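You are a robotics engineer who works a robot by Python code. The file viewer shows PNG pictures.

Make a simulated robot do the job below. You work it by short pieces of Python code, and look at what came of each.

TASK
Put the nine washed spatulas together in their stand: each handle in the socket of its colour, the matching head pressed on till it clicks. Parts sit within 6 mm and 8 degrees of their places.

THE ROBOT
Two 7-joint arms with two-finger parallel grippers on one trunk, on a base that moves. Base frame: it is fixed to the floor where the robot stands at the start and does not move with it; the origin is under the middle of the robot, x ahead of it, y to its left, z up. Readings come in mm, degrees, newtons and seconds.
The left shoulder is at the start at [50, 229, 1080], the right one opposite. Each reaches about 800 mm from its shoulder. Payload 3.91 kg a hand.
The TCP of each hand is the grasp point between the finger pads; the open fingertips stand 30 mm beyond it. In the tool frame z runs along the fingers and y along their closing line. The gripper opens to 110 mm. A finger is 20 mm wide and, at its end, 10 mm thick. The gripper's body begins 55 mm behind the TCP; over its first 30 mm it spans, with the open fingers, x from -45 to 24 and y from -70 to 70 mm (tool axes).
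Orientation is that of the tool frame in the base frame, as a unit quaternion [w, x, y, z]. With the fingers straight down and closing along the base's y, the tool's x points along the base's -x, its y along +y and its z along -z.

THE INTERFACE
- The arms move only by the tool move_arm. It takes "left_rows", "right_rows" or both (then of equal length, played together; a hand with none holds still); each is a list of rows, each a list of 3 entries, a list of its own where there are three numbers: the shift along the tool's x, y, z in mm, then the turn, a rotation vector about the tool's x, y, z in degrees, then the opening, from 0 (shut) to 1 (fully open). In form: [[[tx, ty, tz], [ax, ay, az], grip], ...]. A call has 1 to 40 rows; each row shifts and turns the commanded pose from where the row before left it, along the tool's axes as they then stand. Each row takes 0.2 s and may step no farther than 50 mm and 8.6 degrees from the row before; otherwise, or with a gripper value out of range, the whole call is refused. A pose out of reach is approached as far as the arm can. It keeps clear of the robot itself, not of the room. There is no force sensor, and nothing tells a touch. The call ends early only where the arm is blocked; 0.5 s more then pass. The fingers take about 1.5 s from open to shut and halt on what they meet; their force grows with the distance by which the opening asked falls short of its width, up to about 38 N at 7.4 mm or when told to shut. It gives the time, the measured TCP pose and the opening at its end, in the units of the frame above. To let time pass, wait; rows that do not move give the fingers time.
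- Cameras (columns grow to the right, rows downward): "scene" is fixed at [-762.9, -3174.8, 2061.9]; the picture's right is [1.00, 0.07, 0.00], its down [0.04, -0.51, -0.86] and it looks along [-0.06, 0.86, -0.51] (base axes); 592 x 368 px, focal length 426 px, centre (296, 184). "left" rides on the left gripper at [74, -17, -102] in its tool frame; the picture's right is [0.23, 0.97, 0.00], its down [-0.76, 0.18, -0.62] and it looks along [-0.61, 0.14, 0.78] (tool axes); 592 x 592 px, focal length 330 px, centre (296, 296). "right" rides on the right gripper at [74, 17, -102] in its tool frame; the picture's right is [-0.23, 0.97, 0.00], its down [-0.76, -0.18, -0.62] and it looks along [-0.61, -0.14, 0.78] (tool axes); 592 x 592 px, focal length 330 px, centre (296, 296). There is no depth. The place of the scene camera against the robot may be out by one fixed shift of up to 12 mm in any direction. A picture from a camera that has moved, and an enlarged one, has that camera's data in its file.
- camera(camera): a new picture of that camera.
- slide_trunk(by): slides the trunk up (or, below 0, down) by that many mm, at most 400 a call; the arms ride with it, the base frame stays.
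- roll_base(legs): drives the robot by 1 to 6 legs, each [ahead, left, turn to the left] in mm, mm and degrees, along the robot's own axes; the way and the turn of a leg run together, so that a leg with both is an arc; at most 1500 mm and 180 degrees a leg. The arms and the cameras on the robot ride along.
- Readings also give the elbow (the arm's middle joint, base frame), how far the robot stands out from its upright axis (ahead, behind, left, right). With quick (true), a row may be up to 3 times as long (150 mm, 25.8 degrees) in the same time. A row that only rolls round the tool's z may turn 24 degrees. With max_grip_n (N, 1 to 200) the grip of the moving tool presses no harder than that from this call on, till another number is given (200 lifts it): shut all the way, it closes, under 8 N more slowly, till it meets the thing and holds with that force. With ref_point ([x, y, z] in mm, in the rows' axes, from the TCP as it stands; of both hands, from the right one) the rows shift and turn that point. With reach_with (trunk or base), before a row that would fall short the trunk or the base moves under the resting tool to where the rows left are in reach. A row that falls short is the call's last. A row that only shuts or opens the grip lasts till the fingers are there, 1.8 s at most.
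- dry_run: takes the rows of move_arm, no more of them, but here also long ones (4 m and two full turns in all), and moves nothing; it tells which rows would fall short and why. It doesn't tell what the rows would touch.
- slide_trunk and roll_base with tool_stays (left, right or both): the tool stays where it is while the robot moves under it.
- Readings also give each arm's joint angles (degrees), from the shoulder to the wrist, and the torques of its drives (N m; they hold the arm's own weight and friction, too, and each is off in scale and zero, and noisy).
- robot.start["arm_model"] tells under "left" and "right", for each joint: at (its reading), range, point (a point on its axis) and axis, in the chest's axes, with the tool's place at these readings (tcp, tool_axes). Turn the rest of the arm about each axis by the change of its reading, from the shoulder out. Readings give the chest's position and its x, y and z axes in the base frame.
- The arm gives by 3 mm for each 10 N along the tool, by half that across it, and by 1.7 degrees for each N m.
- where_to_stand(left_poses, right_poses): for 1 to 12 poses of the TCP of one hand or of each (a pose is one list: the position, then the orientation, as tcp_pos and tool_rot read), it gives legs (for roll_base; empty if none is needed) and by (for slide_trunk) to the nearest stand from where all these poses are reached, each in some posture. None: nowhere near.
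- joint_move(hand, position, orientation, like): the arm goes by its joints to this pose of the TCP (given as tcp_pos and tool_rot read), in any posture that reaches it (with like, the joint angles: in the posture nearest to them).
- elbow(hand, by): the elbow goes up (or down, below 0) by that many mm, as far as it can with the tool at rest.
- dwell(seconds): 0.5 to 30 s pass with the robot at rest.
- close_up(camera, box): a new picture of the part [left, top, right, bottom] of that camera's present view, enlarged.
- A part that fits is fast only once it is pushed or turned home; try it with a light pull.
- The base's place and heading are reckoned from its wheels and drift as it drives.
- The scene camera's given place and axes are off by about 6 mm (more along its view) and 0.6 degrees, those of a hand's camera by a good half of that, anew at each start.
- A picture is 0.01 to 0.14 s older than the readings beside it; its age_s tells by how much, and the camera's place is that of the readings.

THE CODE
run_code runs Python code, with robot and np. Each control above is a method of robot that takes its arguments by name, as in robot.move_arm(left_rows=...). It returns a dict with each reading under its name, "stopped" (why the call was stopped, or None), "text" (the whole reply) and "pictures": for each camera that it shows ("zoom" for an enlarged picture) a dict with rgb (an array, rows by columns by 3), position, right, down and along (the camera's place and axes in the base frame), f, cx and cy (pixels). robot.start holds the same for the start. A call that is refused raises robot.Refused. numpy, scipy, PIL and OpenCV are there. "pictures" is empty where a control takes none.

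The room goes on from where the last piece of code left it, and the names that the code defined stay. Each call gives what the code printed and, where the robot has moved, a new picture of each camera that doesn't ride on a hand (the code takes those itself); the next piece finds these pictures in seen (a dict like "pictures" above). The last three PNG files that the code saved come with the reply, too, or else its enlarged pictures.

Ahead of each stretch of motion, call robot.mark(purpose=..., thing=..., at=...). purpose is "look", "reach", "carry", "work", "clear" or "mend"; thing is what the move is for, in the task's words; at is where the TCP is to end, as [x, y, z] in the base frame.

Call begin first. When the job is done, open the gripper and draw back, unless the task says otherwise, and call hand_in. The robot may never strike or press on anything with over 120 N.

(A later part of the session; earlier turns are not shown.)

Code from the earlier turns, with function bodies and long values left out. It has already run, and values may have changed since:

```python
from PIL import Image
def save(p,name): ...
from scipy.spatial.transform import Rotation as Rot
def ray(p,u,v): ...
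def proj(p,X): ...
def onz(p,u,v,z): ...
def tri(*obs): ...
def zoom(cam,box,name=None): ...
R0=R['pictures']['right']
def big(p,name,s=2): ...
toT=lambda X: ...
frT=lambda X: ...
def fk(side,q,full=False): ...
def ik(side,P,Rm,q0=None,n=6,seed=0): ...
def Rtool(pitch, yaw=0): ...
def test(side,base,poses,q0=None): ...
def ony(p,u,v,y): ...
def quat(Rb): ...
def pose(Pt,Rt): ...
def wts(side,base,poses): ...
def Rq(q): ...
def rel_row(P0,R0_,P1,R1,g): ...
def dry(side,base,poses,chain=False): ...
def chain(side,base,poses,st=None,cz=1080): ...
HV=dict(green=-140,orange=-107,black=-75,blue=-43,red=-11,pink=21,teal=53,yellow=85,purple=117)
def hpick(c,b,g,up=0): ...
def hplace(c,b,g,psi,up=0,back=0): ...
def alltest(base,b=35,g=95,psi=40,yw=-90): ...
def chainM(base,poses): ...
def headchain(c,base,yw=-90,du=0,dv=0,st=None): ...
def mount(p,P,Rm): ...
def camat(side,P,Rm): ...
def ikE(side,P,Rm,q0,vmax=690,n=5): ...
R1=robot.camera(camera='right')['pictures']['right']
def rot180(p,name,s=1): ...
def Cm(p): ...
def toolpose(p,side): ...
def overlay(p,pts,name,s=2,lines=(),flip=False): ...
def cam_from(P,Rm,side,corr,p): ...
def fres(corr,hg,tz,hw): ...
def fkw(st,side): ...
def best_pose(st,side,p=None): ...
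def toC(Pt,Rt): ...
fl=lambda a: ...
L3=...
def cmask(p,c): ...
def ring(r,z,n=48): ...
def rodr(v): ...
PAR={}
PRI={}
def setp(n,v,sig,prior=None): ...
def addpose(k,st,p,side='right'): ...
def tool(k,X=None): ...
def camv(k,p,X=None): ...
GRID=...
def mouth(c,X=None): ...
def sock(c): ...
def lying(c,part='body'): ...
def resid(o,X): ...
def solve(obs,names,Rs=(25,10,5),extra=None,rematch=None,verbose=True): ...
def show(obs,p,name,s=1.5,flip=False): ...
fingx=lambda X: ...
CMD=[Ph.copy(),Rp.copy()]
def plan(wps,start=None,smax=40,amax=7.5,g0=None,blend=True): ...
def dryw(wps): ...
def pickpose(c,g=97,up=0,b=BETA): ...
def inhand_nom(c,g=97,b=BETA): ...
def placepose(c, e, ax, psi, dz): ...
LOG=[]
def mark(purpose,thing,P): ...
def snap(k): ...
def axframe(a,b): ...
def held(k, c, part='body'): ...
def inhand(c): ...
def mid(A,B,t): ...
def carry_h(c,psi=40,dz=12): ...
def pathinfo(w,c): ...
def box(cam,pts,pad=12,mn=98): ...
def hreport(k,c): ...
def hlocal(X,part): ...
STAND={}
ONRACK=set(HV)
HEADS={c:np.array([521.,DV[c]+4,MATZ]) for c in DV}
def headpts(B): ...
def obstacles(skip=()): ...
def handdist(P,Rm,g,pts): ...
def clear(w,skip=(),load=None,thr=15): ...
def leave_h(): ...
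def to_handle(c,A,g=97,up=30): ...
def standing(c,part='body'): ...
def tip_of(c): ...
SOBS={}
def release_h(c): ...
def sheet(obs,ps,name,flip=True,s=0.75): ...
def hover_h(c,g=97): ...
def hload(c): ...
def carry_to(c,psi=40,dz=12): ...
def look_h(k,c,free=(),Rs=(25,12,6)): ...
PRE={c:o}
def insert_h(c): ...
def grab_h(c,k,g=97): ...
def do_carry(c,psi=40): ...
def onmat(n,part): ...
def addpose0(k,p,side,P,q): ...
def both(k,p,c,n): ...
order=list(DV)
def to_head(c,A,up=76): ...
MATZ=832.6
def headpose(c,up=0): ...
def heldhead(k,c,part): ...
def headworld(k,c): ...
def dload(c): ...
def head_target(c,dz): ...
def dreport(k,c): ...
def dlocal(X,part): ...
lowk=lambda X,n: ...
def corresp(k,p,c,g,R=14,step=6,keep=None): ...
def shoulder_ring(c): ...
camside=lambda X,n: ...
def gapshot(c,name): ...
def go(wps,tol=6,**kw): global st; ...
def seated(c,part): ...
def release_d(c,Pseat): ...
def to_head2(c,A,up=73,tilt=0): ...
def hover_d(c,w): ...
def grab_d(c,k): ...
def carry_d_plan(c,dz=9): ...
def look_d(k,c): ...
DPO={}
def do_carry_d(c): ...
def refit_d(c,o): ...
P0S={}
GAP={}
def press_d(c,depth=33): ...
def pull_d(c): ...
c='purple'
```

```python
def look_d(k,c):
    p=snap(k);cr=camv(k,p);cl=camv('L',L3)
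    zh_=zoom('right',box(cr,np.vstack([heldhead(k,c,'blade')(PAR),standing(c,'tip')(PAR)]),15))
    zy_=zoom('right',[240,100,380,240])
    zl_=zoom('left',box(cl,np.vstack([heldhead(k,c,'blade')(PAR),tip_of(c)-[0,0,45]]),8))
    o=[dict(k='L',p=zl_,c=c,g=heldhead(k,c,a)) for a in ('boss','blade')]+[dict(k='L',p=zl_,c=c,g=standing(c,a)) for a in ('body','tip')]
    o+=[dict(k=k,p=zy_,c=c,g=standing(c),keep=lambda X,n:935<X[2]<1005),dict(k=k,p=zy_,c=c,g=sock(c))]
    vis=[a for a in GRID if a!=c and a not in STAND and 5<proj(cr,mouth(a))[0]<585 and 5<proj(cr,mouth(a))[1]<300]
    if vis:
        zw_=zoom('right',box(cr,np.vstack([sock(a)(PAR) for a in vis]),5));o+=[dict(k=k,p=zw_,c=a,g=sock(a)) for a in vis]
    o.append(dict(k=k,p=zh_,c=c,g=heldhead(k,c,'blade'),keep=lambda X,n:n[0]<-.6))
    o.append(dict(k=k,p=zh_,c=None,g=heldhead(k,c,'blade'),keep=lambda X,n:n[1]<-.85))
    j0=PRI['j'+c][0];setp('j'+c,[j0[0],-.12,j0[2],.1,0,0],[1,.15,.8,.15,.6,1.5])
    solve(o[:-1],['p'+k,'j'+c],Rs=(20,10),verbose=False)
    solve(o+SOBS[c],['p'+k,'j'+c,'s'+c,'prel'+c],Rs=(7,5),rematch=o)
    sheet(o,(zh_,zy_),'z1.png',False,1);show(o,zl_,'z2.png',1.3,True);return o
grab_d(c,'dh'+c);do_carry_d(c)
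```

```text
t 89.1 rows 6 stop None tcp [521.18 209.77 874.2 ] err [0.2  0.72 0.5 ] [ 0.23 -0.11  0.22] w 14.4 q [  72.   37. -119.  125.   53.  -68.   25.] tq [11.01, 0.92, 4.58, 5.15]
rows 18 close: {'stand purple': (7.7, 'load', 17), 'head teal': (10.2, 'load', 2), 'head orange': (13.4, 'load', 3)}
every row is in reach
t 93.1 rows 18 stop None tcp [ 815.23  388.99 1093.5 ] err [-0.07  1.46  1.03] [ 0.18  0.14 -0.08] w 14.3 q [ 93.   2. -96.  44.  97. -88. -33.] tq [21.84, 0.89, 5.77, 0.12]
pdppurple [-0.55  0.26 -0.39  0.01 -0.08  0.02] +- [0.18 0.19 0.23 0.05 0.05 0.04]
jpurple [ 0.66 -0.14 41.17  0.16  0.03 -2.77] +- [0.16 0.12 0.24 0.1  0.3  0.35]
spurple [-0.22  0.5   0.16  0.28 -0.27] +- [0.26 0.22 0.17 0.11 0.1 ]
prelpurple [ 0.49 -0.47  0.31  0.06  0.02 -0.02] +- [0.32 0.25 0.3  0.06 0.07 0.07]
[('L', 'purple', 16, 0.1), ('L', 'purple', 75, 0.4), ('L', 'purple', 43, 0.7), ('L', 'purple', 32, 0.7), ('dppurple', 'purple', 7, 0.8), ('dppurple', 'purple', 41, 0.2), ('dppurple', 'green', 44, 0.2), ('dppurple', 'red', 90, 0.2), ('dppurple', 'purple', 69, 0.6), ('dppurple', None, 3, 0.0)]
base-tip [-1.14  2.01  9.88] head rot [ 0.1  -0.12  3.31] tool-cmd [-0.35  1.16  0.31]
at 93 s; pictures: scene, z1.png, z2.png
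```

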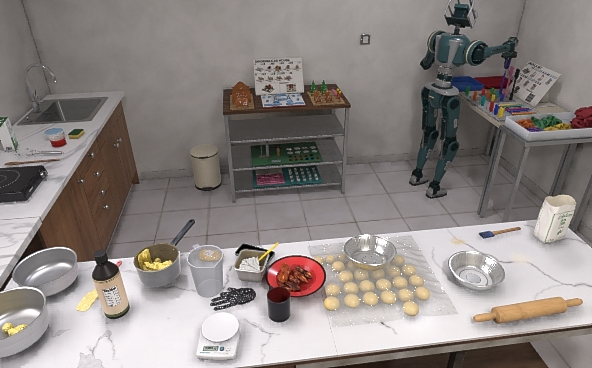

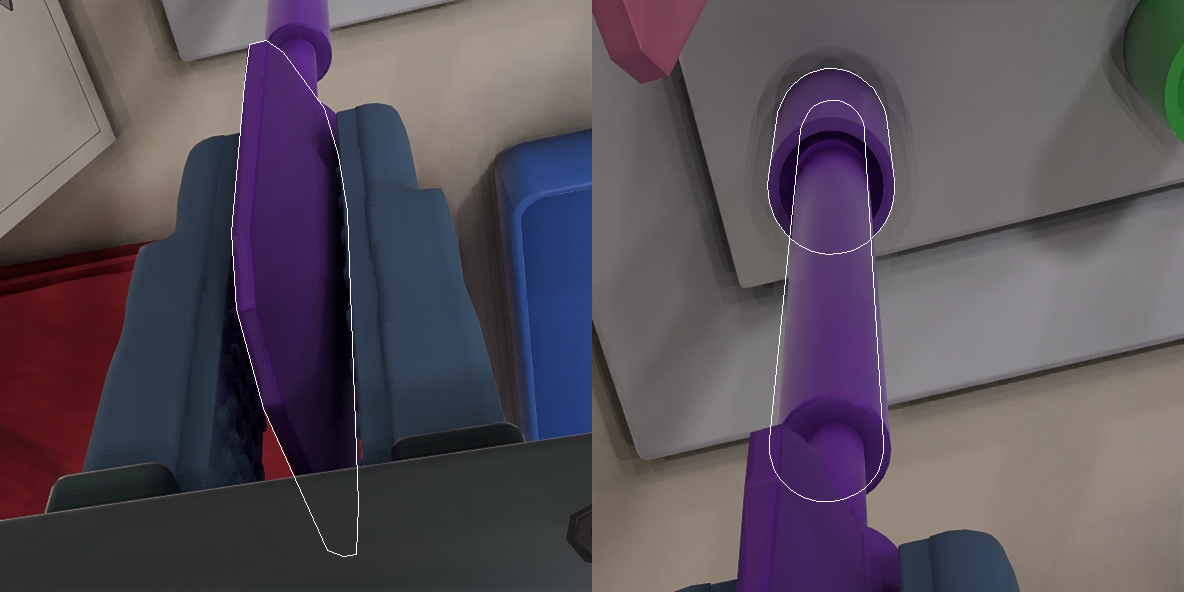

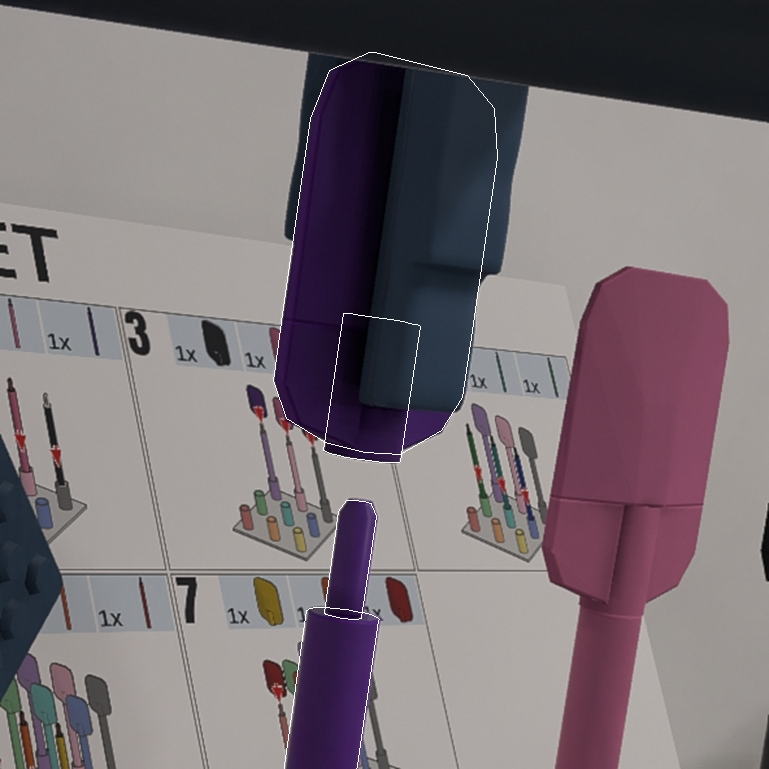

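```python
def refit2(c,o,s0):
    k='dp'+c;zy_=o[4]['p'];zh_=o[-1]['p'];zl_=o[0]['p']
    PAR['s'+c][:]=s0
    base_=[x for i,x in enumerate(o) if i!=4]
    solve(base_+SOBS[c],['p'+k,'j'+c,'s'+c,'prel'+c],Rs=(7,),rematch=base_,verbose=False);dreport(k,c)
    oe=[dict(k=k,p=zy_,c=None,g=shoulder_ring(c),keep=lambda X,n:n[1]<.3 and n[0]>-.6),dict(k=k,p=zy_,c=None,g=standing(c),keep=lambda X,n:935<X[2]<1000)]
    solve(base_+oe+SOBS[c],['p'+k,'j'+c,'s'+c,'prel'+c],Rs=(7,4),rematch=base_+oe)
    oo=base_+oe;sheet(oo,(zh_,zy_),'z1.png',False,1);show(oo,zl_,'z2.png',1.3,True);return oo
oo=refit2(c,DPO[c],[-.07,.26,.4,0,.05]);dreport('dp'+c,c)
```

```text
base-tip [-0.01  1.11  9.74] head rot [ 0.07 -0.09  3.5 ] tool-cmd [-0.11  1.06  0.32]
pdppurple [-0.32  0.22 -0.39  0.02 -0.03  0.03] +- [0.17 0.17 0.23 0.04 0.05 0.04]
jpurple [ 0.67 -0.08 41.18  0.17  0.04 -2.95] +- [0.16 0.11 0.24 0.09 0.29 0.32]
spurple [-0.07  0.35  0.22  0.01 -0.04] +- [0.18 0.19 0.16 0.08 0.08]
prelpurple [ 0.3  -0.28  0.34  0.01 -0.01 -0.01] +- [0.31 0.24 0.3  0.06 0.06 0.07]
[('L', 'purple', 14, 0.1), ('L', 'purple', 70, 0.5), ('L', 'purple', 41, 0.6), ('L', 'purple', 31, 0.5), ('dppurple', 'purple', 40, 0.2), ('dppurple', 'green', 43, 0.2), ('dppurple', 'red', 90, 0.3), ('dppurple', 'purple', 67, 0.6), ('dppurple', None, 3, 0.1), ('dppurple', None, 24, 0.6), ('dppurple', None, 47, 0.2)]
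base-tip [-0.19  1.32  9.81] head rot [ 0.09 -0.08  3.5 ] tool-cmd [-0.12  1.13  0.31]
at 93 s; pictures: z1.png, z2.png
```

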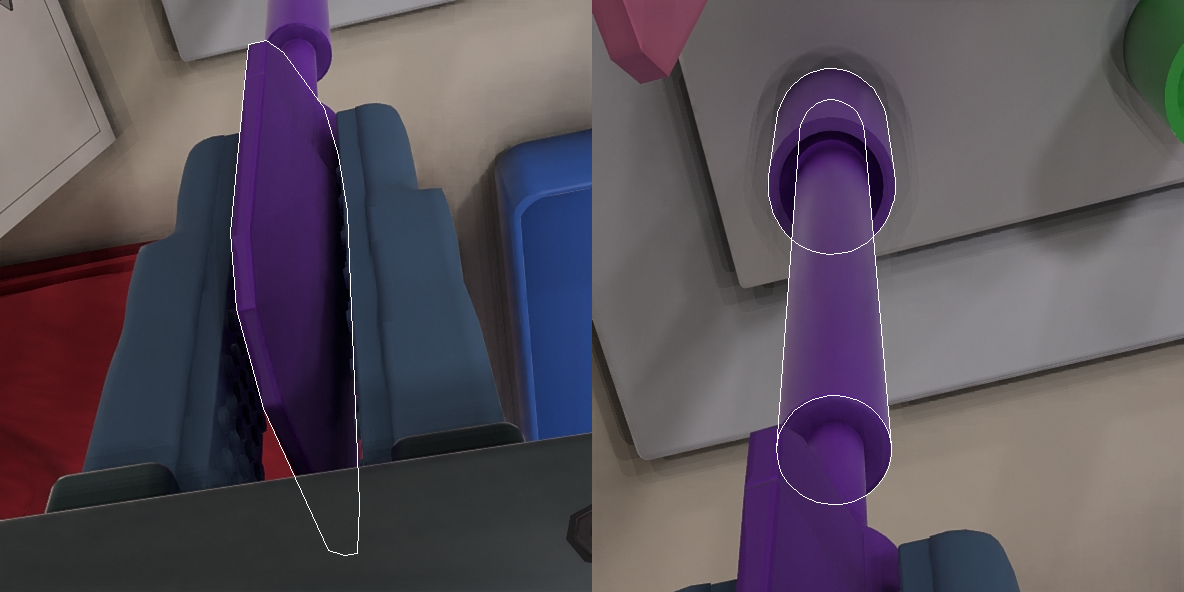

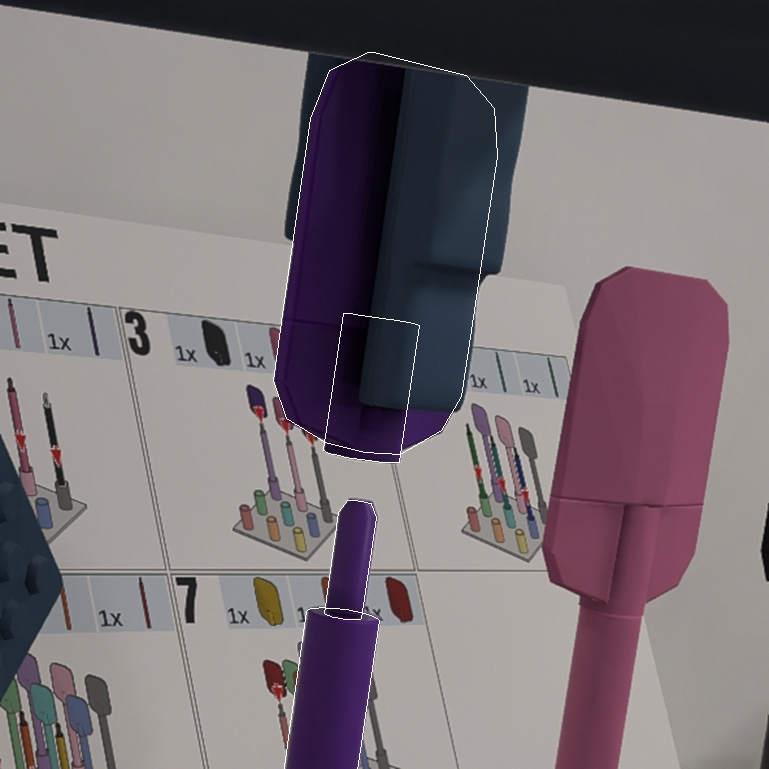

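```python
def look_d(k,c):
    p=snap(k);cr=camv(k,p);cl=camv('L',L3)
    zh_=zoom('right',box(cr,np.vstack([heldhead(k,c,'blade')(PAR),standing(c,'tip')(PAR)]),15))
    zy_=zoom('right',[240,100,380,240])
    zl_=zoom('left',box(cl,np.vstack([heldhead(k,c,'blade')(PAR),tip_of(c)-[0,0,45]]),8))
    o=[dict(k='L',p=zl_,c=c,g=heldhead(k,c,a)) for a in ('boss','blade')]+[dict(k='L',p=zl_,c=c,g=standing(c,a)) for a in ('body','tip')]
    o+=[dict(k=k,p=zy_,c=c,g=sock(c))]
    vis=[a for a in GRID if a!=c and 5<proj(cr,mouth(a))[0]<585 and 5<proj(cr,mouth(a))[1]<300 and a not in STAND]
    if vis:
        zw_=zoom('right',box(cr,np.vstack([sock(a)(PAR) for a in vis]),5));o+=[dict(k=k,p=zw_,c=a,g=sock(a)) for a in vis]
    o.append(dict(k=k,p=zh_,c=c,g=heldhead(k,c,'blade'),keep=lambda X,n:n[0]<-.6))
    j0=PRI['j'+c][0];setp('j'+c,[j0[0],-.12,j0[2],.1,0,0],[1,.15,.8,.15,.6,2.5])
    solve(o,['p'+k,'j'+c],Rs=(20,10),verbose=False)
    o+=[dict(k=k,p=zh_,c=None,g=heldhead(k,c,'blade'),keep=lambda X,n:n[1]<-.85),dict(k=k,p=zy_,c=None,g=shoulder_ring(c),keep=lambda X,n:n[1]<.3 and n[0]>-.6),dict(k=k,p=zy_,c=None,g=standing(c),keep=lambda X,n:935<X[2]<1000)]
    solve(o+SOBS[c],['p'+k,'j'+c,'s'+c,'prel'+c],Rs=(8,4),rematch=o)
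    sheet(o,(zh_,zy_),'z1.png',False,1);show(o,zl_,'z2.png',1.3,True);return o
press_d(c);pull_d(c)
```

```text
t 95.6 rows 11 stop None tcp [ 815.12  387.07 1058.8 ] err [0.33 1.19 9.15] [ 0.46 -0.37  0.11] w 14.3 q [ 89.   3. -97.  44.  94. -85. -30.] tq [11.43, 0.51, 1.89, 0.33]
torque before [21.84, 0.89, 5.77, 0.12]
t 96.6 rows 3 stop None tcp [ 816.34  385.68 1064.  ] err [ 0.76 -0.6   0.85] [ 0.25 -0.1   0.2 ] w 14.3 q [ 90.   3. -96.  44.  94. -86. -31.] tq [22.38, -0.1, 6.05, -0.32]
at 97 s; pictures: scene, z1.png, z2.png
```

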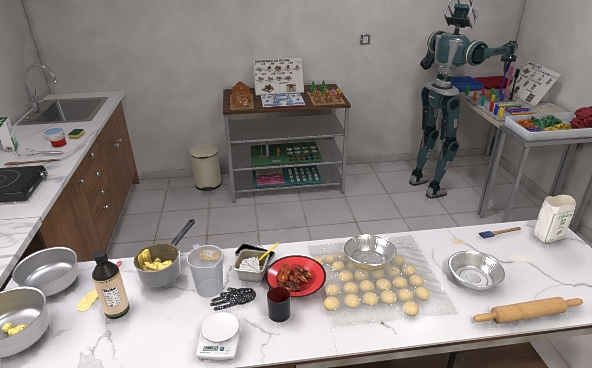

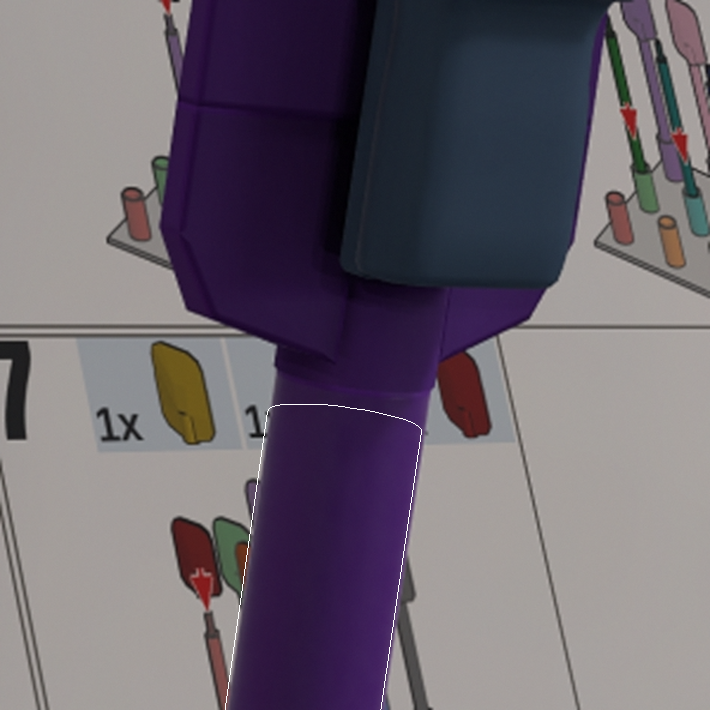

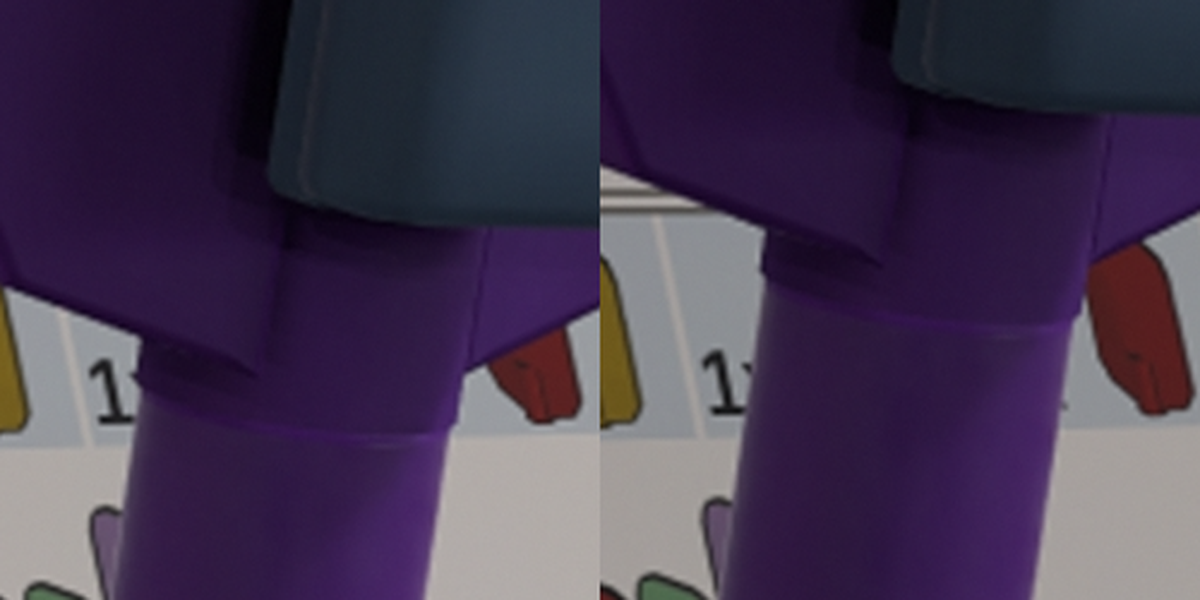

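```python
release_d(c,P0S[c]-[0.4,0,24+1.])
def head_to_handle(c,g=97):
    A=(CMD[0],CMD[1]);B=pickpose(c,g,30);d=B[0]-A[0]
    u1=A[0][0]-62
    return [(np.array([u1,A[0][1]+.12*d[1],A[0][2]+3]),mid(A,B,.1)[1],0.25),
            (np.array([min(u1,715),A[0][1]+.55*d[1],A[0][2]-45]),mid(A,B,.5)[1],0.2),
            (np.array([730,A[0][1]+.93*d[1],B[0][2]+60]),mid(A,B,.93)[1],0.2),(B[0],B[1],0.2,22)]
w=head_to_handle('green');res=clear(w+[(*pickpose('green'),.2)]);print([np.round(a[0]) for a in w])
```

```text
t 98.7 rows 7 stop None tcp [ 815.17  387.78 1136.2 ] err [-0.02  1.5   0.55] [ 0.25 -0.1   0.36] w 33.8 q [ 98.   2. -96.  43.  99. -92. -31.] tq [21.38, 0.36, 5.45, -0.94]
pdrpurple [ 0.04  0.01 -0.08  0.01 -0.02 -0.  ] +- [0.3  0.3  0.4  0.07 0.06 0.07]
tpurple [0.32 1.21] +- [0.84 0.18]
spurple [-0.18 -0.13  0.14 -0.06 -0.03] +- [0.24 0.26 0.83 0.08 0.09]
[('drpurple', 'purple', 27, 1.1), ('L', 'purple', 7, 0.2), ('drpurple', 'purple', 140, 0.3), ('L', 'purple', 146, 0.3), ('L', 'purple', 58, 0.4)]
rows 21 close: {'top purple': (6.9, 'f', 0), 'top pink': (14.7, 'f', 1), 'rack green': (3.7, 'f', 20), 'rack orange': (3.2, 'f', 20)}
every row is in reach
[array([ 753.,  324., 1139.]), array([ 715.,   99., 1091.]), array([730., -99., 956.]), array([ 741., -136.,  896.])]
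at 99 s; pictures: scene, z1.png
```

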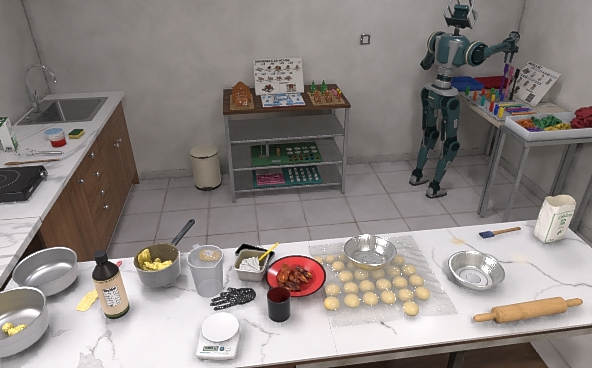

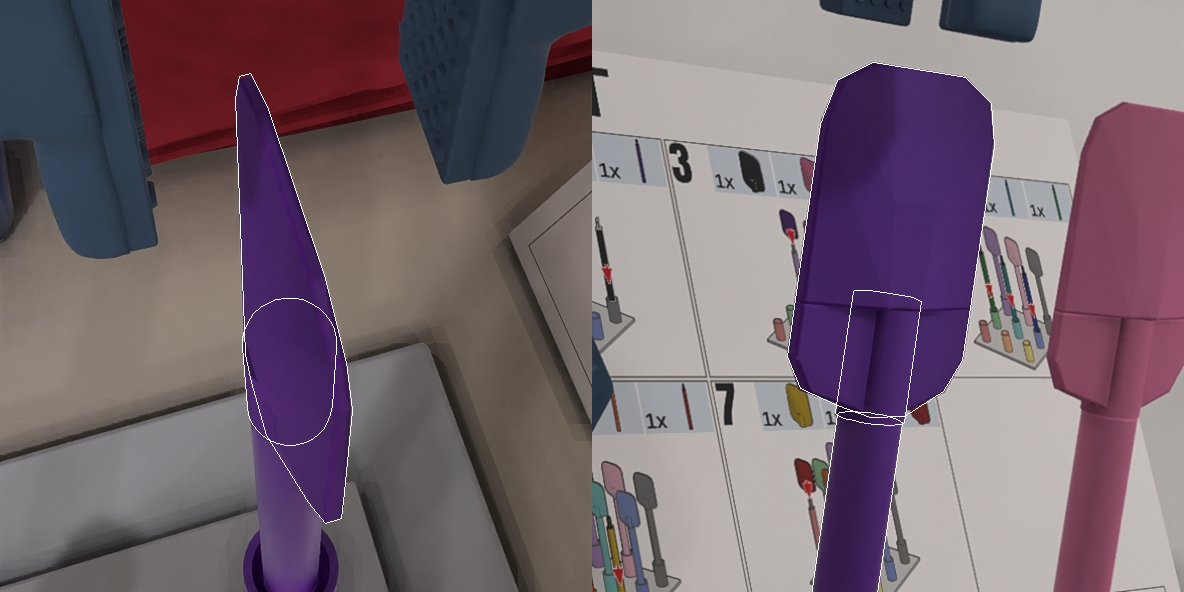

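```python
a=np.hstack([R0['rgb'][200:400,120:320],R1['rgb'][180:380,160:360]]);Image.fromarray(a.astype(np.uint8)).resize((1200,600),Image.LANCZOS).save('z1.png')
for z_ in (860,880,900,920):
    print(z_,toT(onz(R0,230,320,z_)),toT(onz(R0,260,375,z_)),toT(onz(R1,250,268,z_)),toT(onz(R1,305,360,z_)))
```

```text
860 [ 583.13 -235.77  860.  ] [ 705.37 -257.58  860.  ] [ 625.46 -252.98  860.  ] [ 915.33 -269.04  860.  ]
880 [ 568.86 -222.9   880.  ] [ 683.81 -243.41  880.  ] [ 614.86 -244.19  880.  ] [ 893.79 -259.65  880.  ]
900 [ 554.59 -210.04  900.  ] [ 662.24 -229.24  900.  ] [ 604.26 -235.4   900.  ] [ 872.26 -250.26  900.  ]
920 [ 540.33 -197.17  920.  ] [ 640.67 -215.07  920.  ] [ 593.65 -226.61  920.  ] [ 850.72 -240.86  920.  ]
at 99 s; pictures: z1.png
```

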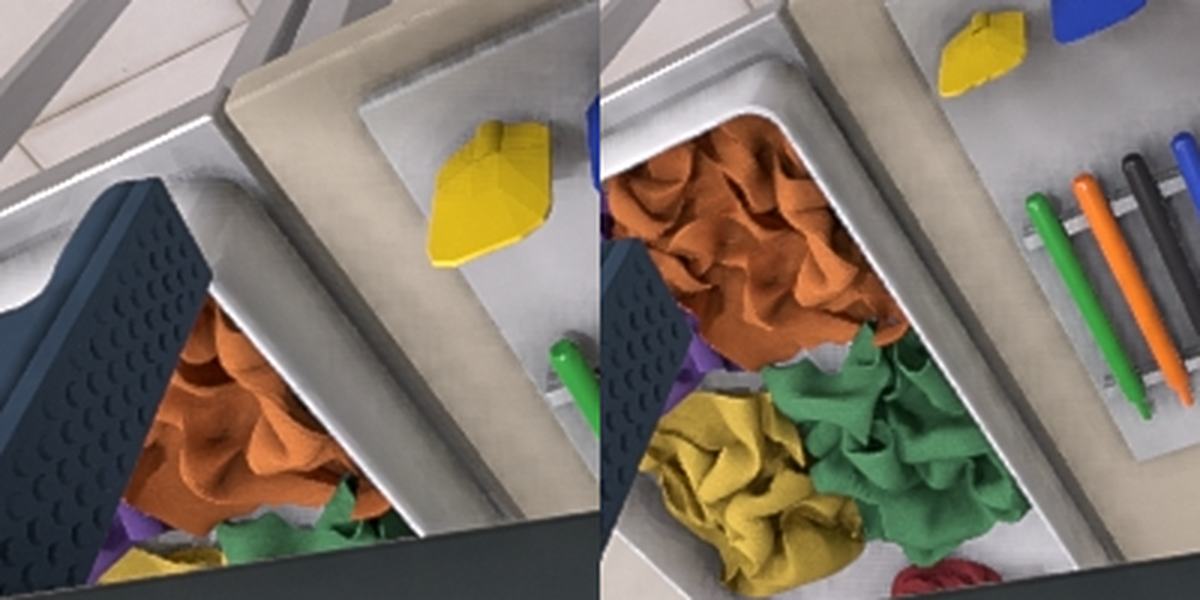

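```python
def hover_h(c,w,g=97):
    res=clear(w);assert min(v[0] for v in res.values())>5
    mark('reach',c+' handle',pickpose(c,g)[0]);go(w)
    k='hv'+c;p=snap(k);z=zoom('right',[160,20,460,320])
    od=list(HV);i=od.index(c);nb=[a for a in od[max(0,i-1):i+2] if a in ONRACK]
    o=[dict(k=k,p=z,c=a,g=lying(a)) for a in nb]
    for a in nb: setp('h'+a,PAR['h'+a],[1,.7,.4])
    solve(o,['p'+k]+['h'+a for a in nb],Rs=(14,6));show(o,z,'z2.png',1);print('tool-cmd',tool(k)[0]-CMD[0],'tool-want',tool(k)[0]-pickpose(c,g,30)[0])
c='green';hover_h(c,w)
```

```text
rows 20 close: {'top purple': (6.9, 'f', 0), 'top pink': (14.7, 'f', 1), 'rack green': (13.1, 'f', 19), 'rack orange': (12.9, 'f', 19)}
every row is in reach
t 103.1 rows 20 stop None tcp [ 740.9  -136.03  897.  ] err [ 0.32 -0.19  0.89] [0.15 0.03 0.1 ] w 22.1 q [  70.   52. -109.   40.  110.  -94.   -0.] tq [14.95, 3.52, 4.24, -1.48]
phvgreen [ 0.03  0.26 -0.03  0.01 -0.   -0.02] +- [0.39 0.34 0.41 0.07 0.07 0.07]
hgreen [ 630.88 -137.09    0.53] +- [0.55 0.38 0.16]
horange [ 630.5  -105.25    0.62] +- [0.52 0.37 0.15]
[('hvgreen', 'green', 168, 0.3), ('hvgreen', 'orange', 166, 0.2)]
tool-cmd [0.73 0.63 0.38] tool-want [0.77 0.87 0.38]
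at 103 s; pictures: scene, z2.png
```

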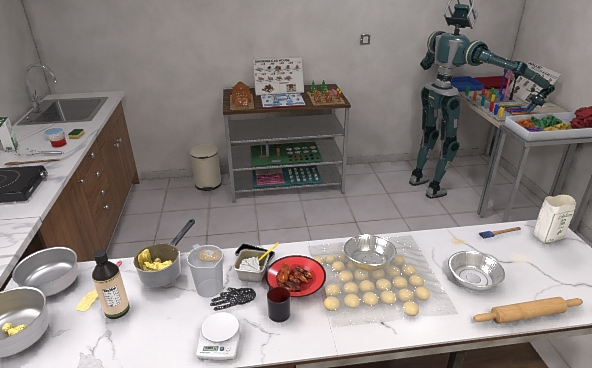

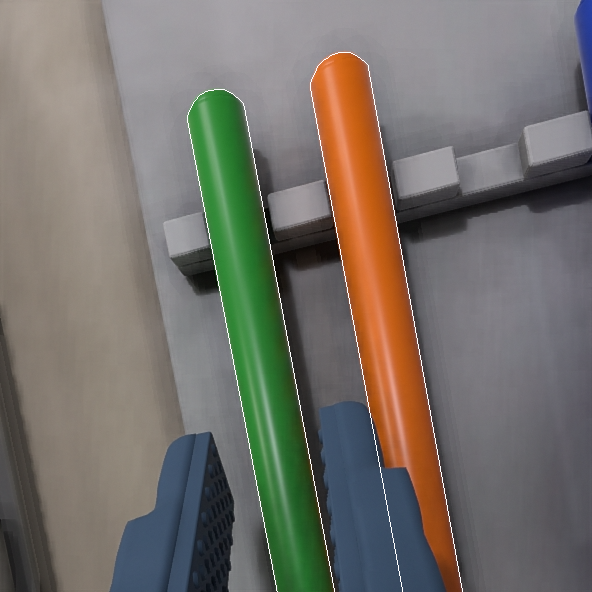

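```python
def carry_h(c,psi=40,dz=12):
    e,ax=inhand(c);B=placepose(c,e,ax,psi,dz);A=(CMD[0],CMD[1]);w=[];dv=B[0][1]-A[0][1]
    v2=min(A[0][1]+.6*dv,165);v1=A[0][1]+.35*(v2-A[0][1])
    for t,u_,v_,zf in ((.3,.6*A[0][0]+.4*B[0][0]-8,v1,900),(.7,B[0][0]-12,v2,917),(.96,B[0][0]-8,B[0][1]-.3*(B[0][1]-v2),920)):
        Rm=mid(A,B,t)[1];w.append((np.array([u_,v_,zf-(Rm@e)[2]]),Rm,0))
    w.append((B[0],B[1],0,15));return w
grab_h(c,'hv'+c);w,res=carry_to(c);pathinfo(w,c);print({k:v for k,v in res.items() if v[0]<30})
```

```text
t 104.5 rows 4 stop None tcp [ 740.98 -135.64  866.4 ] err [1.17 1.68 0.67] [0.15 0.03 0.11] w 13.7 q [  65.   47. -108.   31.  111.  -92.   -4.] tq [15.18, 5.57, 3.24, -2.08]
rows 21 close: {'sock green': (6.9, 'load', 20), 'rack orange': (8.7, 'f', 0)}
every row is in reach
tcp [ 740. -137.  866.] foot [ 630. -138.  847.] tip [ 833. -137.  847.] cam [ 737. -120. 1008.]
tcp [ 740. -137.  916.] foot [ 630. -138.  897.] tip [ 833. -137.  897.] cam [ 737. -120. 1058.]
tcp [732. -84. 940.] foot [630. -91. 898.] tip [827. -75. 943.] cam [ 696.  -81. 1079.]
tcp [724. -32. 965.] foot [635. -42. 900.] tip [815. -16. 990.] cam [ 659.  -43. 1092.]
tcp [719.  34. 984.] foot [645.  23. 902.] tip [ 802.   53. 1028.] cam [ 631.    8. 1094.]
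tcp [ 714.   99. 1003.] foot [659.  91. 907.] tip [ 785.  120. 1064.] cam [ 609.   59. 1092.]
tcp [ 709.  165. 1022.] foot [675. 160. 917.] tip [ 765.  185. 1097.] cam [ 592.  111. 1085.]
tcp [ 711.  238. 1026.] foot [698. 240. 916.] tip [ 750.  256. 1112.] cam [ 589.  172. 1061.]
tcp [ 713.  311. 1030.] foot [721. 320. 920.] tip [ 733.  325. 1123.] cam [ 592.  235. 1036.]
tcp [ 716.  336. 1022.] foot [727. 347. 912.] tip [ 734.  349. 1115.] cam [ 595.  259. 1024.]
tcp [ 720.  361. 1014.] foot [733. 373. 904.] tip [ 735.  374. 1107.] cam [ 599.  283. 1012.]
{'sock green': (6.9, 'load', 20), 'sock teal': (29.3, 'load', 15), 'rack orange': (8.7, 'f', 0)}
at 105 s; pictures: scene
```

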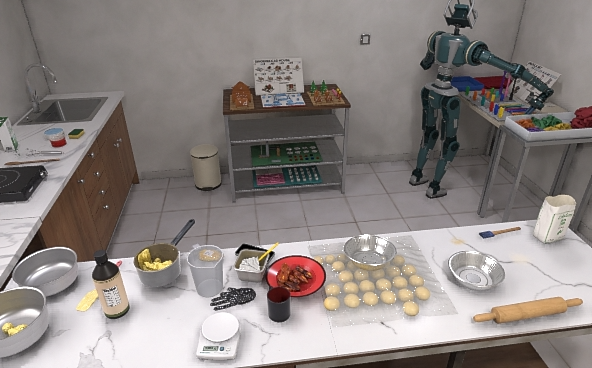

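```python
def do_carry(c,psi=40):
    w,res=carry_to(c,psi);assert min(v[0] for v in res.values())>4
    B=w[-1];clear(w+[(B[0]-[0,0,65],B[1],0),(B[0]-[0,0,65]-55*B[1][:,2],B[1],.27)],thr=25)
    mark('carry',c+' handle',w[-1][0]-[0,0,62]);go(w)
    o,zs=look_h('pre'+c,c,['i'+c]);hreport('pre'+c,c);sheet(o,zs,'z1.png');PRE[c]=o
do_carry(c)
```

```text
rows 21 close: {'sock green': (6.9, 'load', 20), 'rack orange': (8.7, 'f', 0)}
every row is in reach
rows 25 close: {'rack orange': (8.7, 'f', 0)}
every row is in reach
t 109.2 rows 21 stop None tcp [ 721.7  374.  1010.7] err [0.52 0.16 1.14] [-0.02 -0.01 -0.01] w 13.7 q [  73.   32. -101.  112.   12.  -58.   83.] tq [15.88, 0.41, 7.91, 2.56]
ppregreen [ 0.26 -0.49  0.06 -0.02 -0.01 -0.  ] +- [0.3  0.23 0.27 0.07 0.07 0.07]
igreen [78.76  0.39 78.25  0.09  0.21] +- [0.14 0.16 0.44 0.08 0.19]
[('pregreen', 'green', 26, 0.1), ('pregreen', 'green', 124, 0.6), ('L', 'green', 92, 0.8), ('L', 'green', 77, 0.7), ('L', 'green', 85, 0.3), ('L', 'green', 42, 0.2)]
foot-mouth [ 1.1   0.56 13.27] lean deg [-0.12 -0.09] tool-cmd [0.57 0.04 1.24]
at 109 s; pictures: scene, z1.png
```

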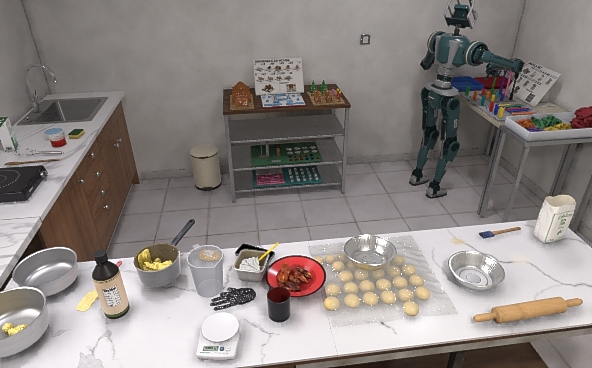

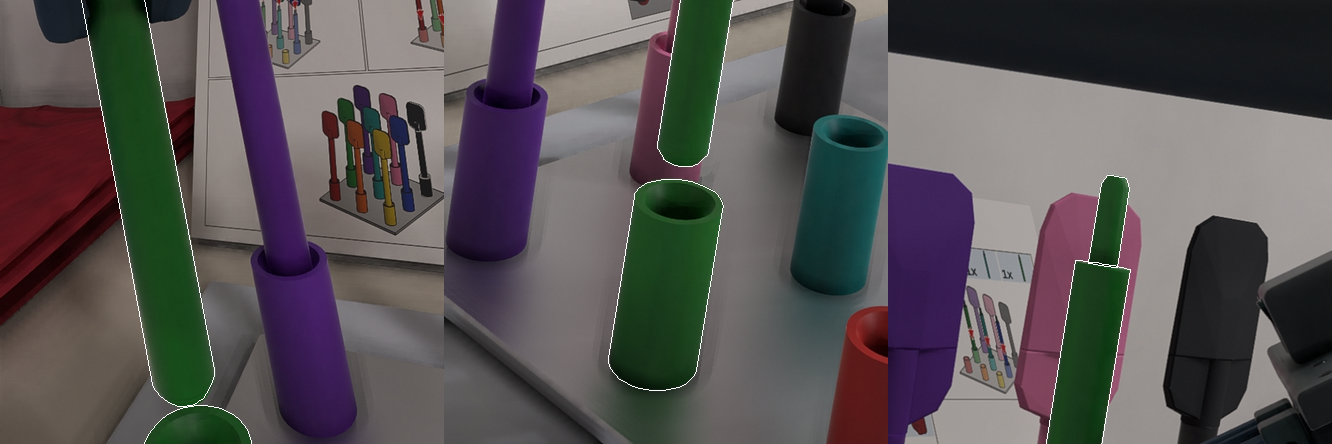

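```python
def to_handle(c,A,g=97,up=30):
    B=pickpose(c,g,up);w=[];d=B[0]-A[0]
    for t,s,dz,su in ((.15,.35,20,.1),(.5,.75,45,.45),(.9,.96,25,.9)):
        P=A[0]+d*s+[0,0,dz];P[0]=A[0][0]+su*d[0];w.append((P,mid(A,B,t)[1],0.2))
    return w+[(B[0],B[1],0.2,15)]
insert_h(c);o,zs=release_h(c);sheet(o,zs,'z1.png')
c='teal';w=to_handle(c,(CMD[0],CMD[1]));res=clear(w,thr=30)
if min(v[0] for k_,v in res.items() if not k_.startswith('rack'))>12: hover_h(c,w)
```

```text
t 111.2 rows 9 stop None tcp [721.05 373.84 947.3 ] err [0.74 0.39 3.46] [ 0.19 -0.41  0.17] w 13.7 q [  65.   30. -103.  104.    2.  -53.   87.] tq [12.93, 0.05, 6.0, 2.31]
give 2.228049346833359 [15.88, 0.41, 7.91, 2.56, -0.57, 0.13, 0.1] [12.93, 0.05, 6.0, 2.31, -0.2, 0.02, 0.18]
t 112.7 rows 4 stop None tcp [687.99 342.84 976.5 ] err [ 2.25 -1.67  1.16] [ 0.09  0.04 -0.12] w 29.6 q [  67.   36. -104.  117.    3.  -60.   87.] tq [14.65, 0.08, 7.25, 3.44]
prelgreen [-0.14 -0.17 -0.06 -0.    0.01 -0.  ] +- [0.31 0.26 0.29 0.07 0.07 0.07]
sgreen [ 0.28  0.29 -0.03  0.11  0.02] +- [0.25 0.25 0.2  0.12 0.13]
[('relgreen', 'green', 83, 0.2), ('relgreen', 'green', 108, 0.5), ('L', 'green', 85, 0.3), ('L', 'green', 88, 0.9), ('L', 'green', 85, 0.7), ('L', 'green', 44, 0.1)]
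tip [ 736.12  386.17 1041.54] [  0.66   0.35 153.33]
rows 17 close: {'rack teal': (13.1, 'f', 16), 'rack yellow': (12.9, 'f', 16)}
every row is in reach
rows 17 close: {'rack teal': (13.1, 'f', 16), 'rack yellow': (12.9, 'f', 16)}
every row is in reach
t 116.5 rows 17 stop None tcp [741.52  57.9  897.  ] err [2.72 1.67 0.89] [-0.11 -0.09 -0.29] w 22.1 q [  76.   41. -111.   57.  115.  -90.   27.] tq [17.49, 1.64, 5.59, -0.23]
phvteal [-0.23 -0.34  0.15 -0.01  0.01  0.01] +- [0.39 0.34 0.42 0.07 0.07 0.07]
hteal [629.66  55.79   0.52] +- [0.51 0.37 0.17]
hyellow [629.34  87.72   0.56] +- [0.53 0.37 0.14]
[('hvteal', 'teal', 131, 0.7), ('hvteal', 'yellow', 169, 0.3)]
tool-cmd [2.31 0.81 0.92] tool-want [1.78 0.25 0.92]
at 116 s; pictures: scene, z1.png, z2.png
```

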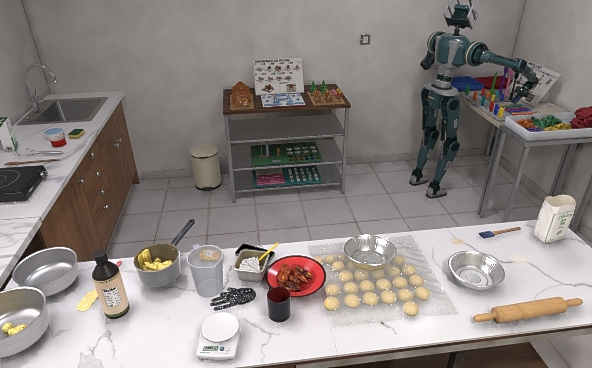

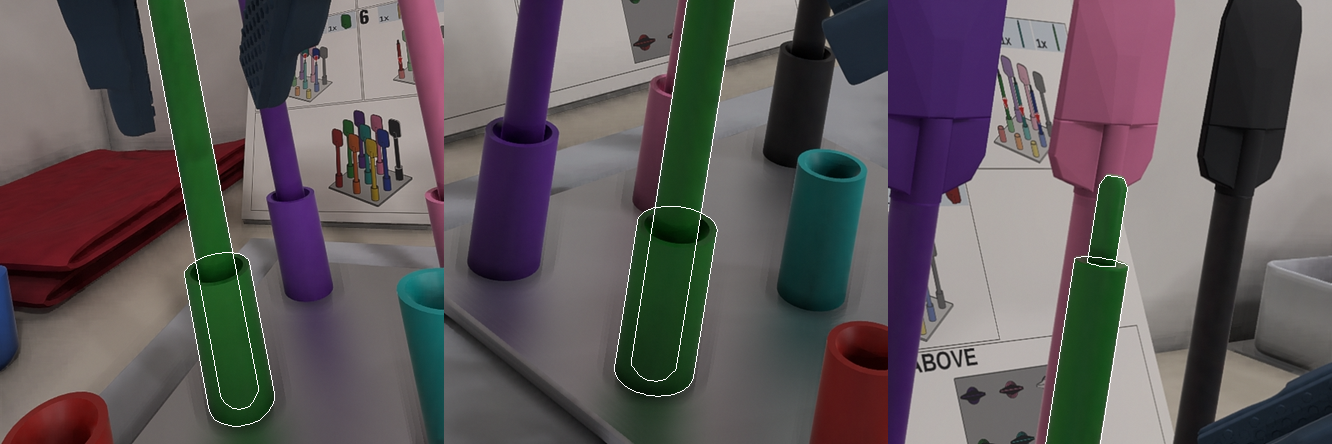

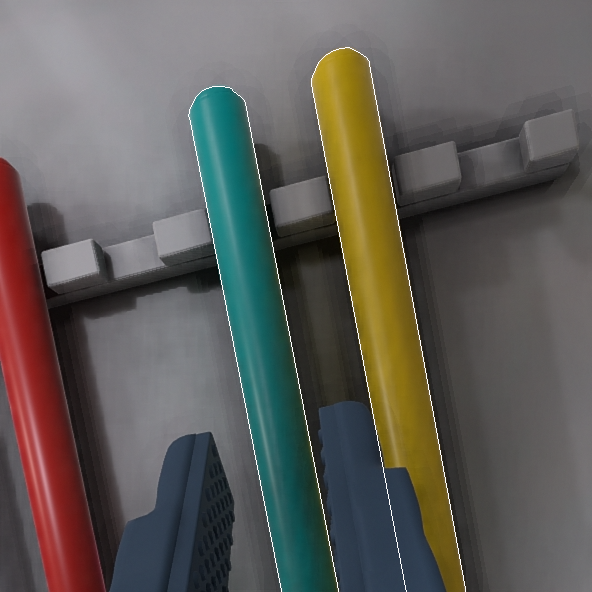

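```python
grab_h(c,'hv'+c);do_carry(c)
```

```text
t 117.9 rows 4 stop None tcp [736.71  56.5  866.6 ] err [-0.31  1.12  1.41] [-0.18 -0.08 -0.16] w 13.4 q [  72.   38. -112.   52.  116.  -87.   24.] tq [17.75, 2.24, 5.1, 0.06]
rows 19 close: {'sock teal': (6.9, 'load', 18), 'rack yellow': (8.8, 'f', 0)}
every row is in reach
rows 23 close: {'rack yellow': (8.8, 'f', 0)}
every row is in reach
t 122.2 rows 19 stop None tcp [ 721.5   293.76 1011.2 ] err [-0.44 -0.12  1.64] [-0.06  0.35  0.15] w 13.4 q [  74.   48. -104.  121.    9.  -52.   83.] tq [14.64, 1.59, 7.31, 3.22]
ppreteal [ 0.56 -0.43  0.46 -0.02 -0.03 -0.01] +- [0.3  0.23 0.27 0.07 0.07 0.07]
iteal [77.73  0.22 77.33  0.17  0.14] +- [0.15 0.13 0.43 0.08 0.17]
[('preteal', 'teal', 32, 0.1), ('preteal', 'teal', 184, 0.3), ('L', 'teal', 108, 0.9), ('L', 'teal', 80, 0.5), ('L', 'teal', 90, 0.2), ('L', 'teal', 39, 0.4)]
foot-mouth [ 0.01 -0.3  15.12] lean deg [ 0.25 -0.02] tool-cmd [ 0.2  -0.68  1.81]
at 122 s; pictures: scene, z1.png
```

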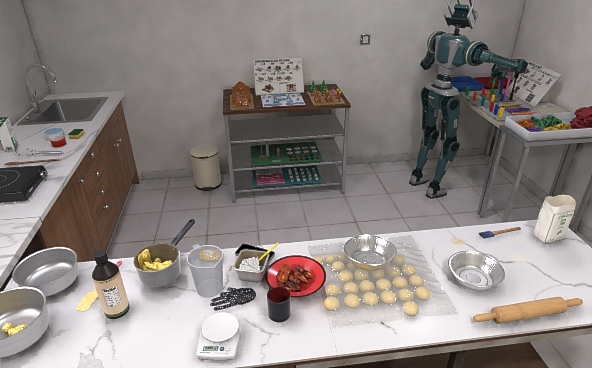

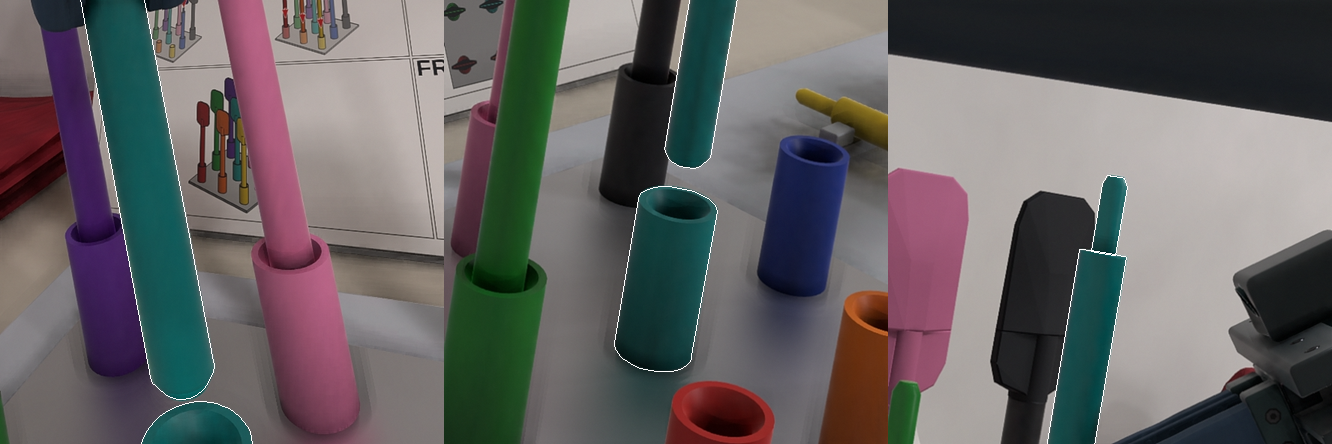

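```python
insert_h(c);o,zs=release_h(c);sheet(o,zs,'z1.png')
c='blue';w=to_handle(c,(CMD[0],CMD[1]));res=clear(w,thr=30)
if min(v[0] for k_,v in res.items() if not k_.startswith('rack'))>12: hover_h(c,w)
```

```text
t 124.5 rows 9 stop None tcp [721.92 296.13 946.5 ] err [0.46 1.91 4.62] [-0.01  0.08  0.1 ] w 13.4 q [  66.   44. -106.  113.   -3.  -48.   89.] tq [11.87, 1.8, 4.88, 2.11]
give 2.81706856256028 [14.64, 1.59, 7.31, 3.22, -0.44, 0.09, 0.09] [11.87, 1.8, 4.88, 2.11, -0.07, -0.01, 0.06]
t 126.0 rows 4 stop None tcp [687.47 265.33 974.3 ] err [0.78 0.1  1.18] [-0.11  0.06  0.06] w 29.5 q [  66.   52. -106.  125.   -3.  -53.   87.] tq [12.58, 1.57, 6.63, 3.25]
prelteal [ 0.17  0.08  0.45  0.02 -0.02 -0.  ] +- [0.32 0.25 0.29 0.07 0.07 0.07]
steal [ 0.35  0.39  0.21  0.1  -0.01] +- [0.22 0.26 0.22 0.11 0.14]
[('relteal', 'teal', 91, 0.4), ('relteal', 'teal', 109, 0.3), ('L', 'teal', 94, 0.3), ('L', 'teal', 88, 0.5), ('L', 'teal', 89, 0.4), ('L', 'teal', 38, 0.1)]
tip [ 736.92  306.21 1041.78] [  0.7    0.35 153.57]
rows 17 close: {'rack blue': (13.1, 'f', 16), 'rack red': (13.1, 'f', 16)}
every row is in reach
rows 17 close: {'rack blue': (13.1, 'f', 16), 'rack red': (13.1, 'f', 16)}
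every row is in reach
t 130.0 rows 17 stop None tcp [740.56 -39.69 897.8 ] err [0.88 0.36 1.69] [0.04 0.04 0.11] w 22.1 q [  79.   48. -121.   54.  119.  -88.   14.] tq [16.01, 1.69, 5.32, -1.52]
phvblue [-0.02 -0.01  0.06  0.    0.    0.  ] +- [0.39 0.34 0.41 0.07 0.07 0.07]
hblue [630.1  -40.85   0.48] +- [0.53 0.37 0.16]
hred [629.81  -8.82   0.52] +- [0.52 0.37 0.15]
[('hvblue', 'blue', 173, 0.3), ('hvblue', 'red', 166, 0.2)]
tool-cmd [0.77 0.16 1.27] tool-want [0.69 0.04 1.27]
at 130 s; pictures: scene, z1.png, z2.png
```

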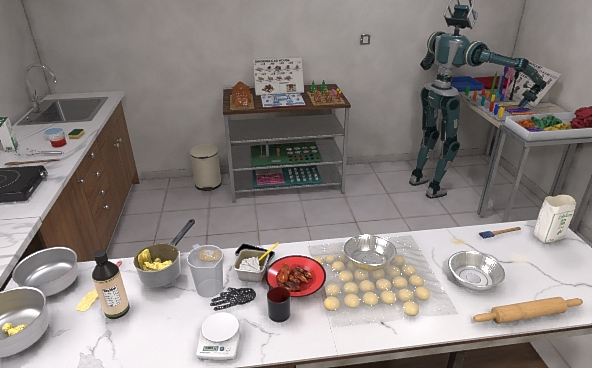

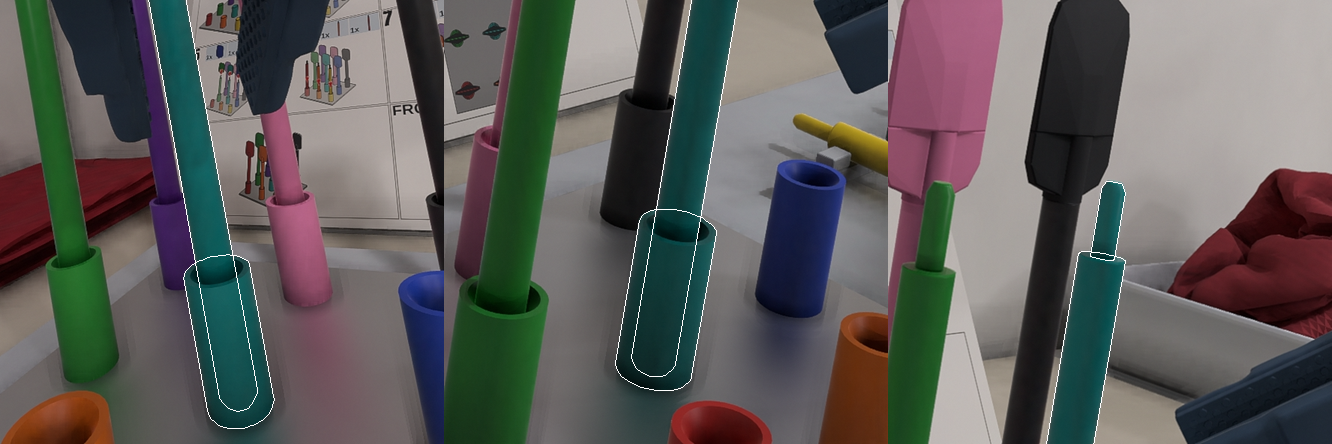

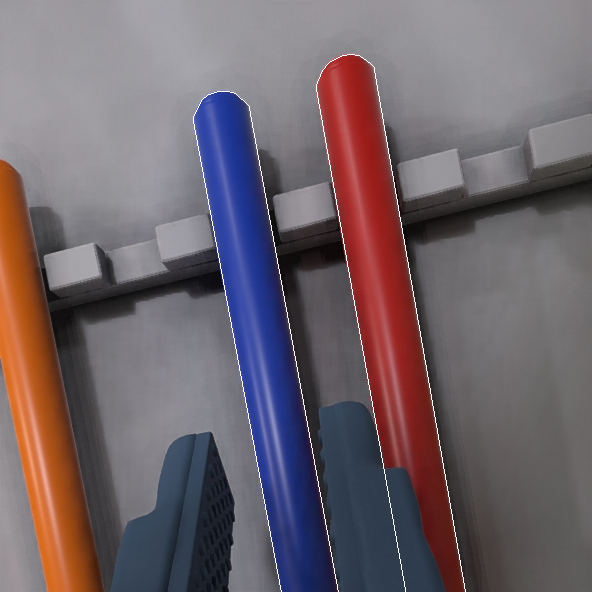

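```python
grab_h(c,'hv'+c);do_carry(c)
```

```text
t 131.8 rows 4 stop None tcp [739.23 -39.19 866.2 ] err [0.25 1.49 1.36] [0.04 0.04 0.18] w 13.8 q [  74.   45. -120.   48.  120.  -87.   11.] tq [16.57, 2.31, 4.51, -1.58]
rows 19 close: {'sock blue': (6.9, 'load', 18), 'rack red': (8.3, 'f', 0)}
every row is in reach
rows 23 close: {'rack red': (8.3, 'f', 0)}
every row is in reach
t 136.1 rows 19 stop None tcp [ 724.22  213.79 1011.1 ] err [ 1.53 -0.12  1.54] [-0.22  0.15  0.08] w 13.8 q [  77.   63. -110.  126.    5.  -42.   82.] tq [12.98, 2.11, 7.03, 2.91]
ppreblue [ 0.13  0.16  0.2   0.01 -0.01  0.  ] +- [0.3  0.23 0.27 0.07 0.07 0.07]
iblue [78.85  0.27 78.29 -0.06  0.09] +- [0.16 0.13 0.44 0.08 0.17]
[('preblue', 'blue', 26, 0.1), ('preblue', 'blue', 181, 0.2), ('L', 'blue', 92, 0.2), ('L', 'blue', 85, 0.3), ('L', 'blue', 90, 0.2), ('L', 'blue', 35, 0.1)]
foot-mouth [ 1.91  0.34 12.95] lean deg [-0.07  0.06] tool-cmd [1.78 0.24 1.1 ]
at 136 s; pictures: scene, z1.png
```

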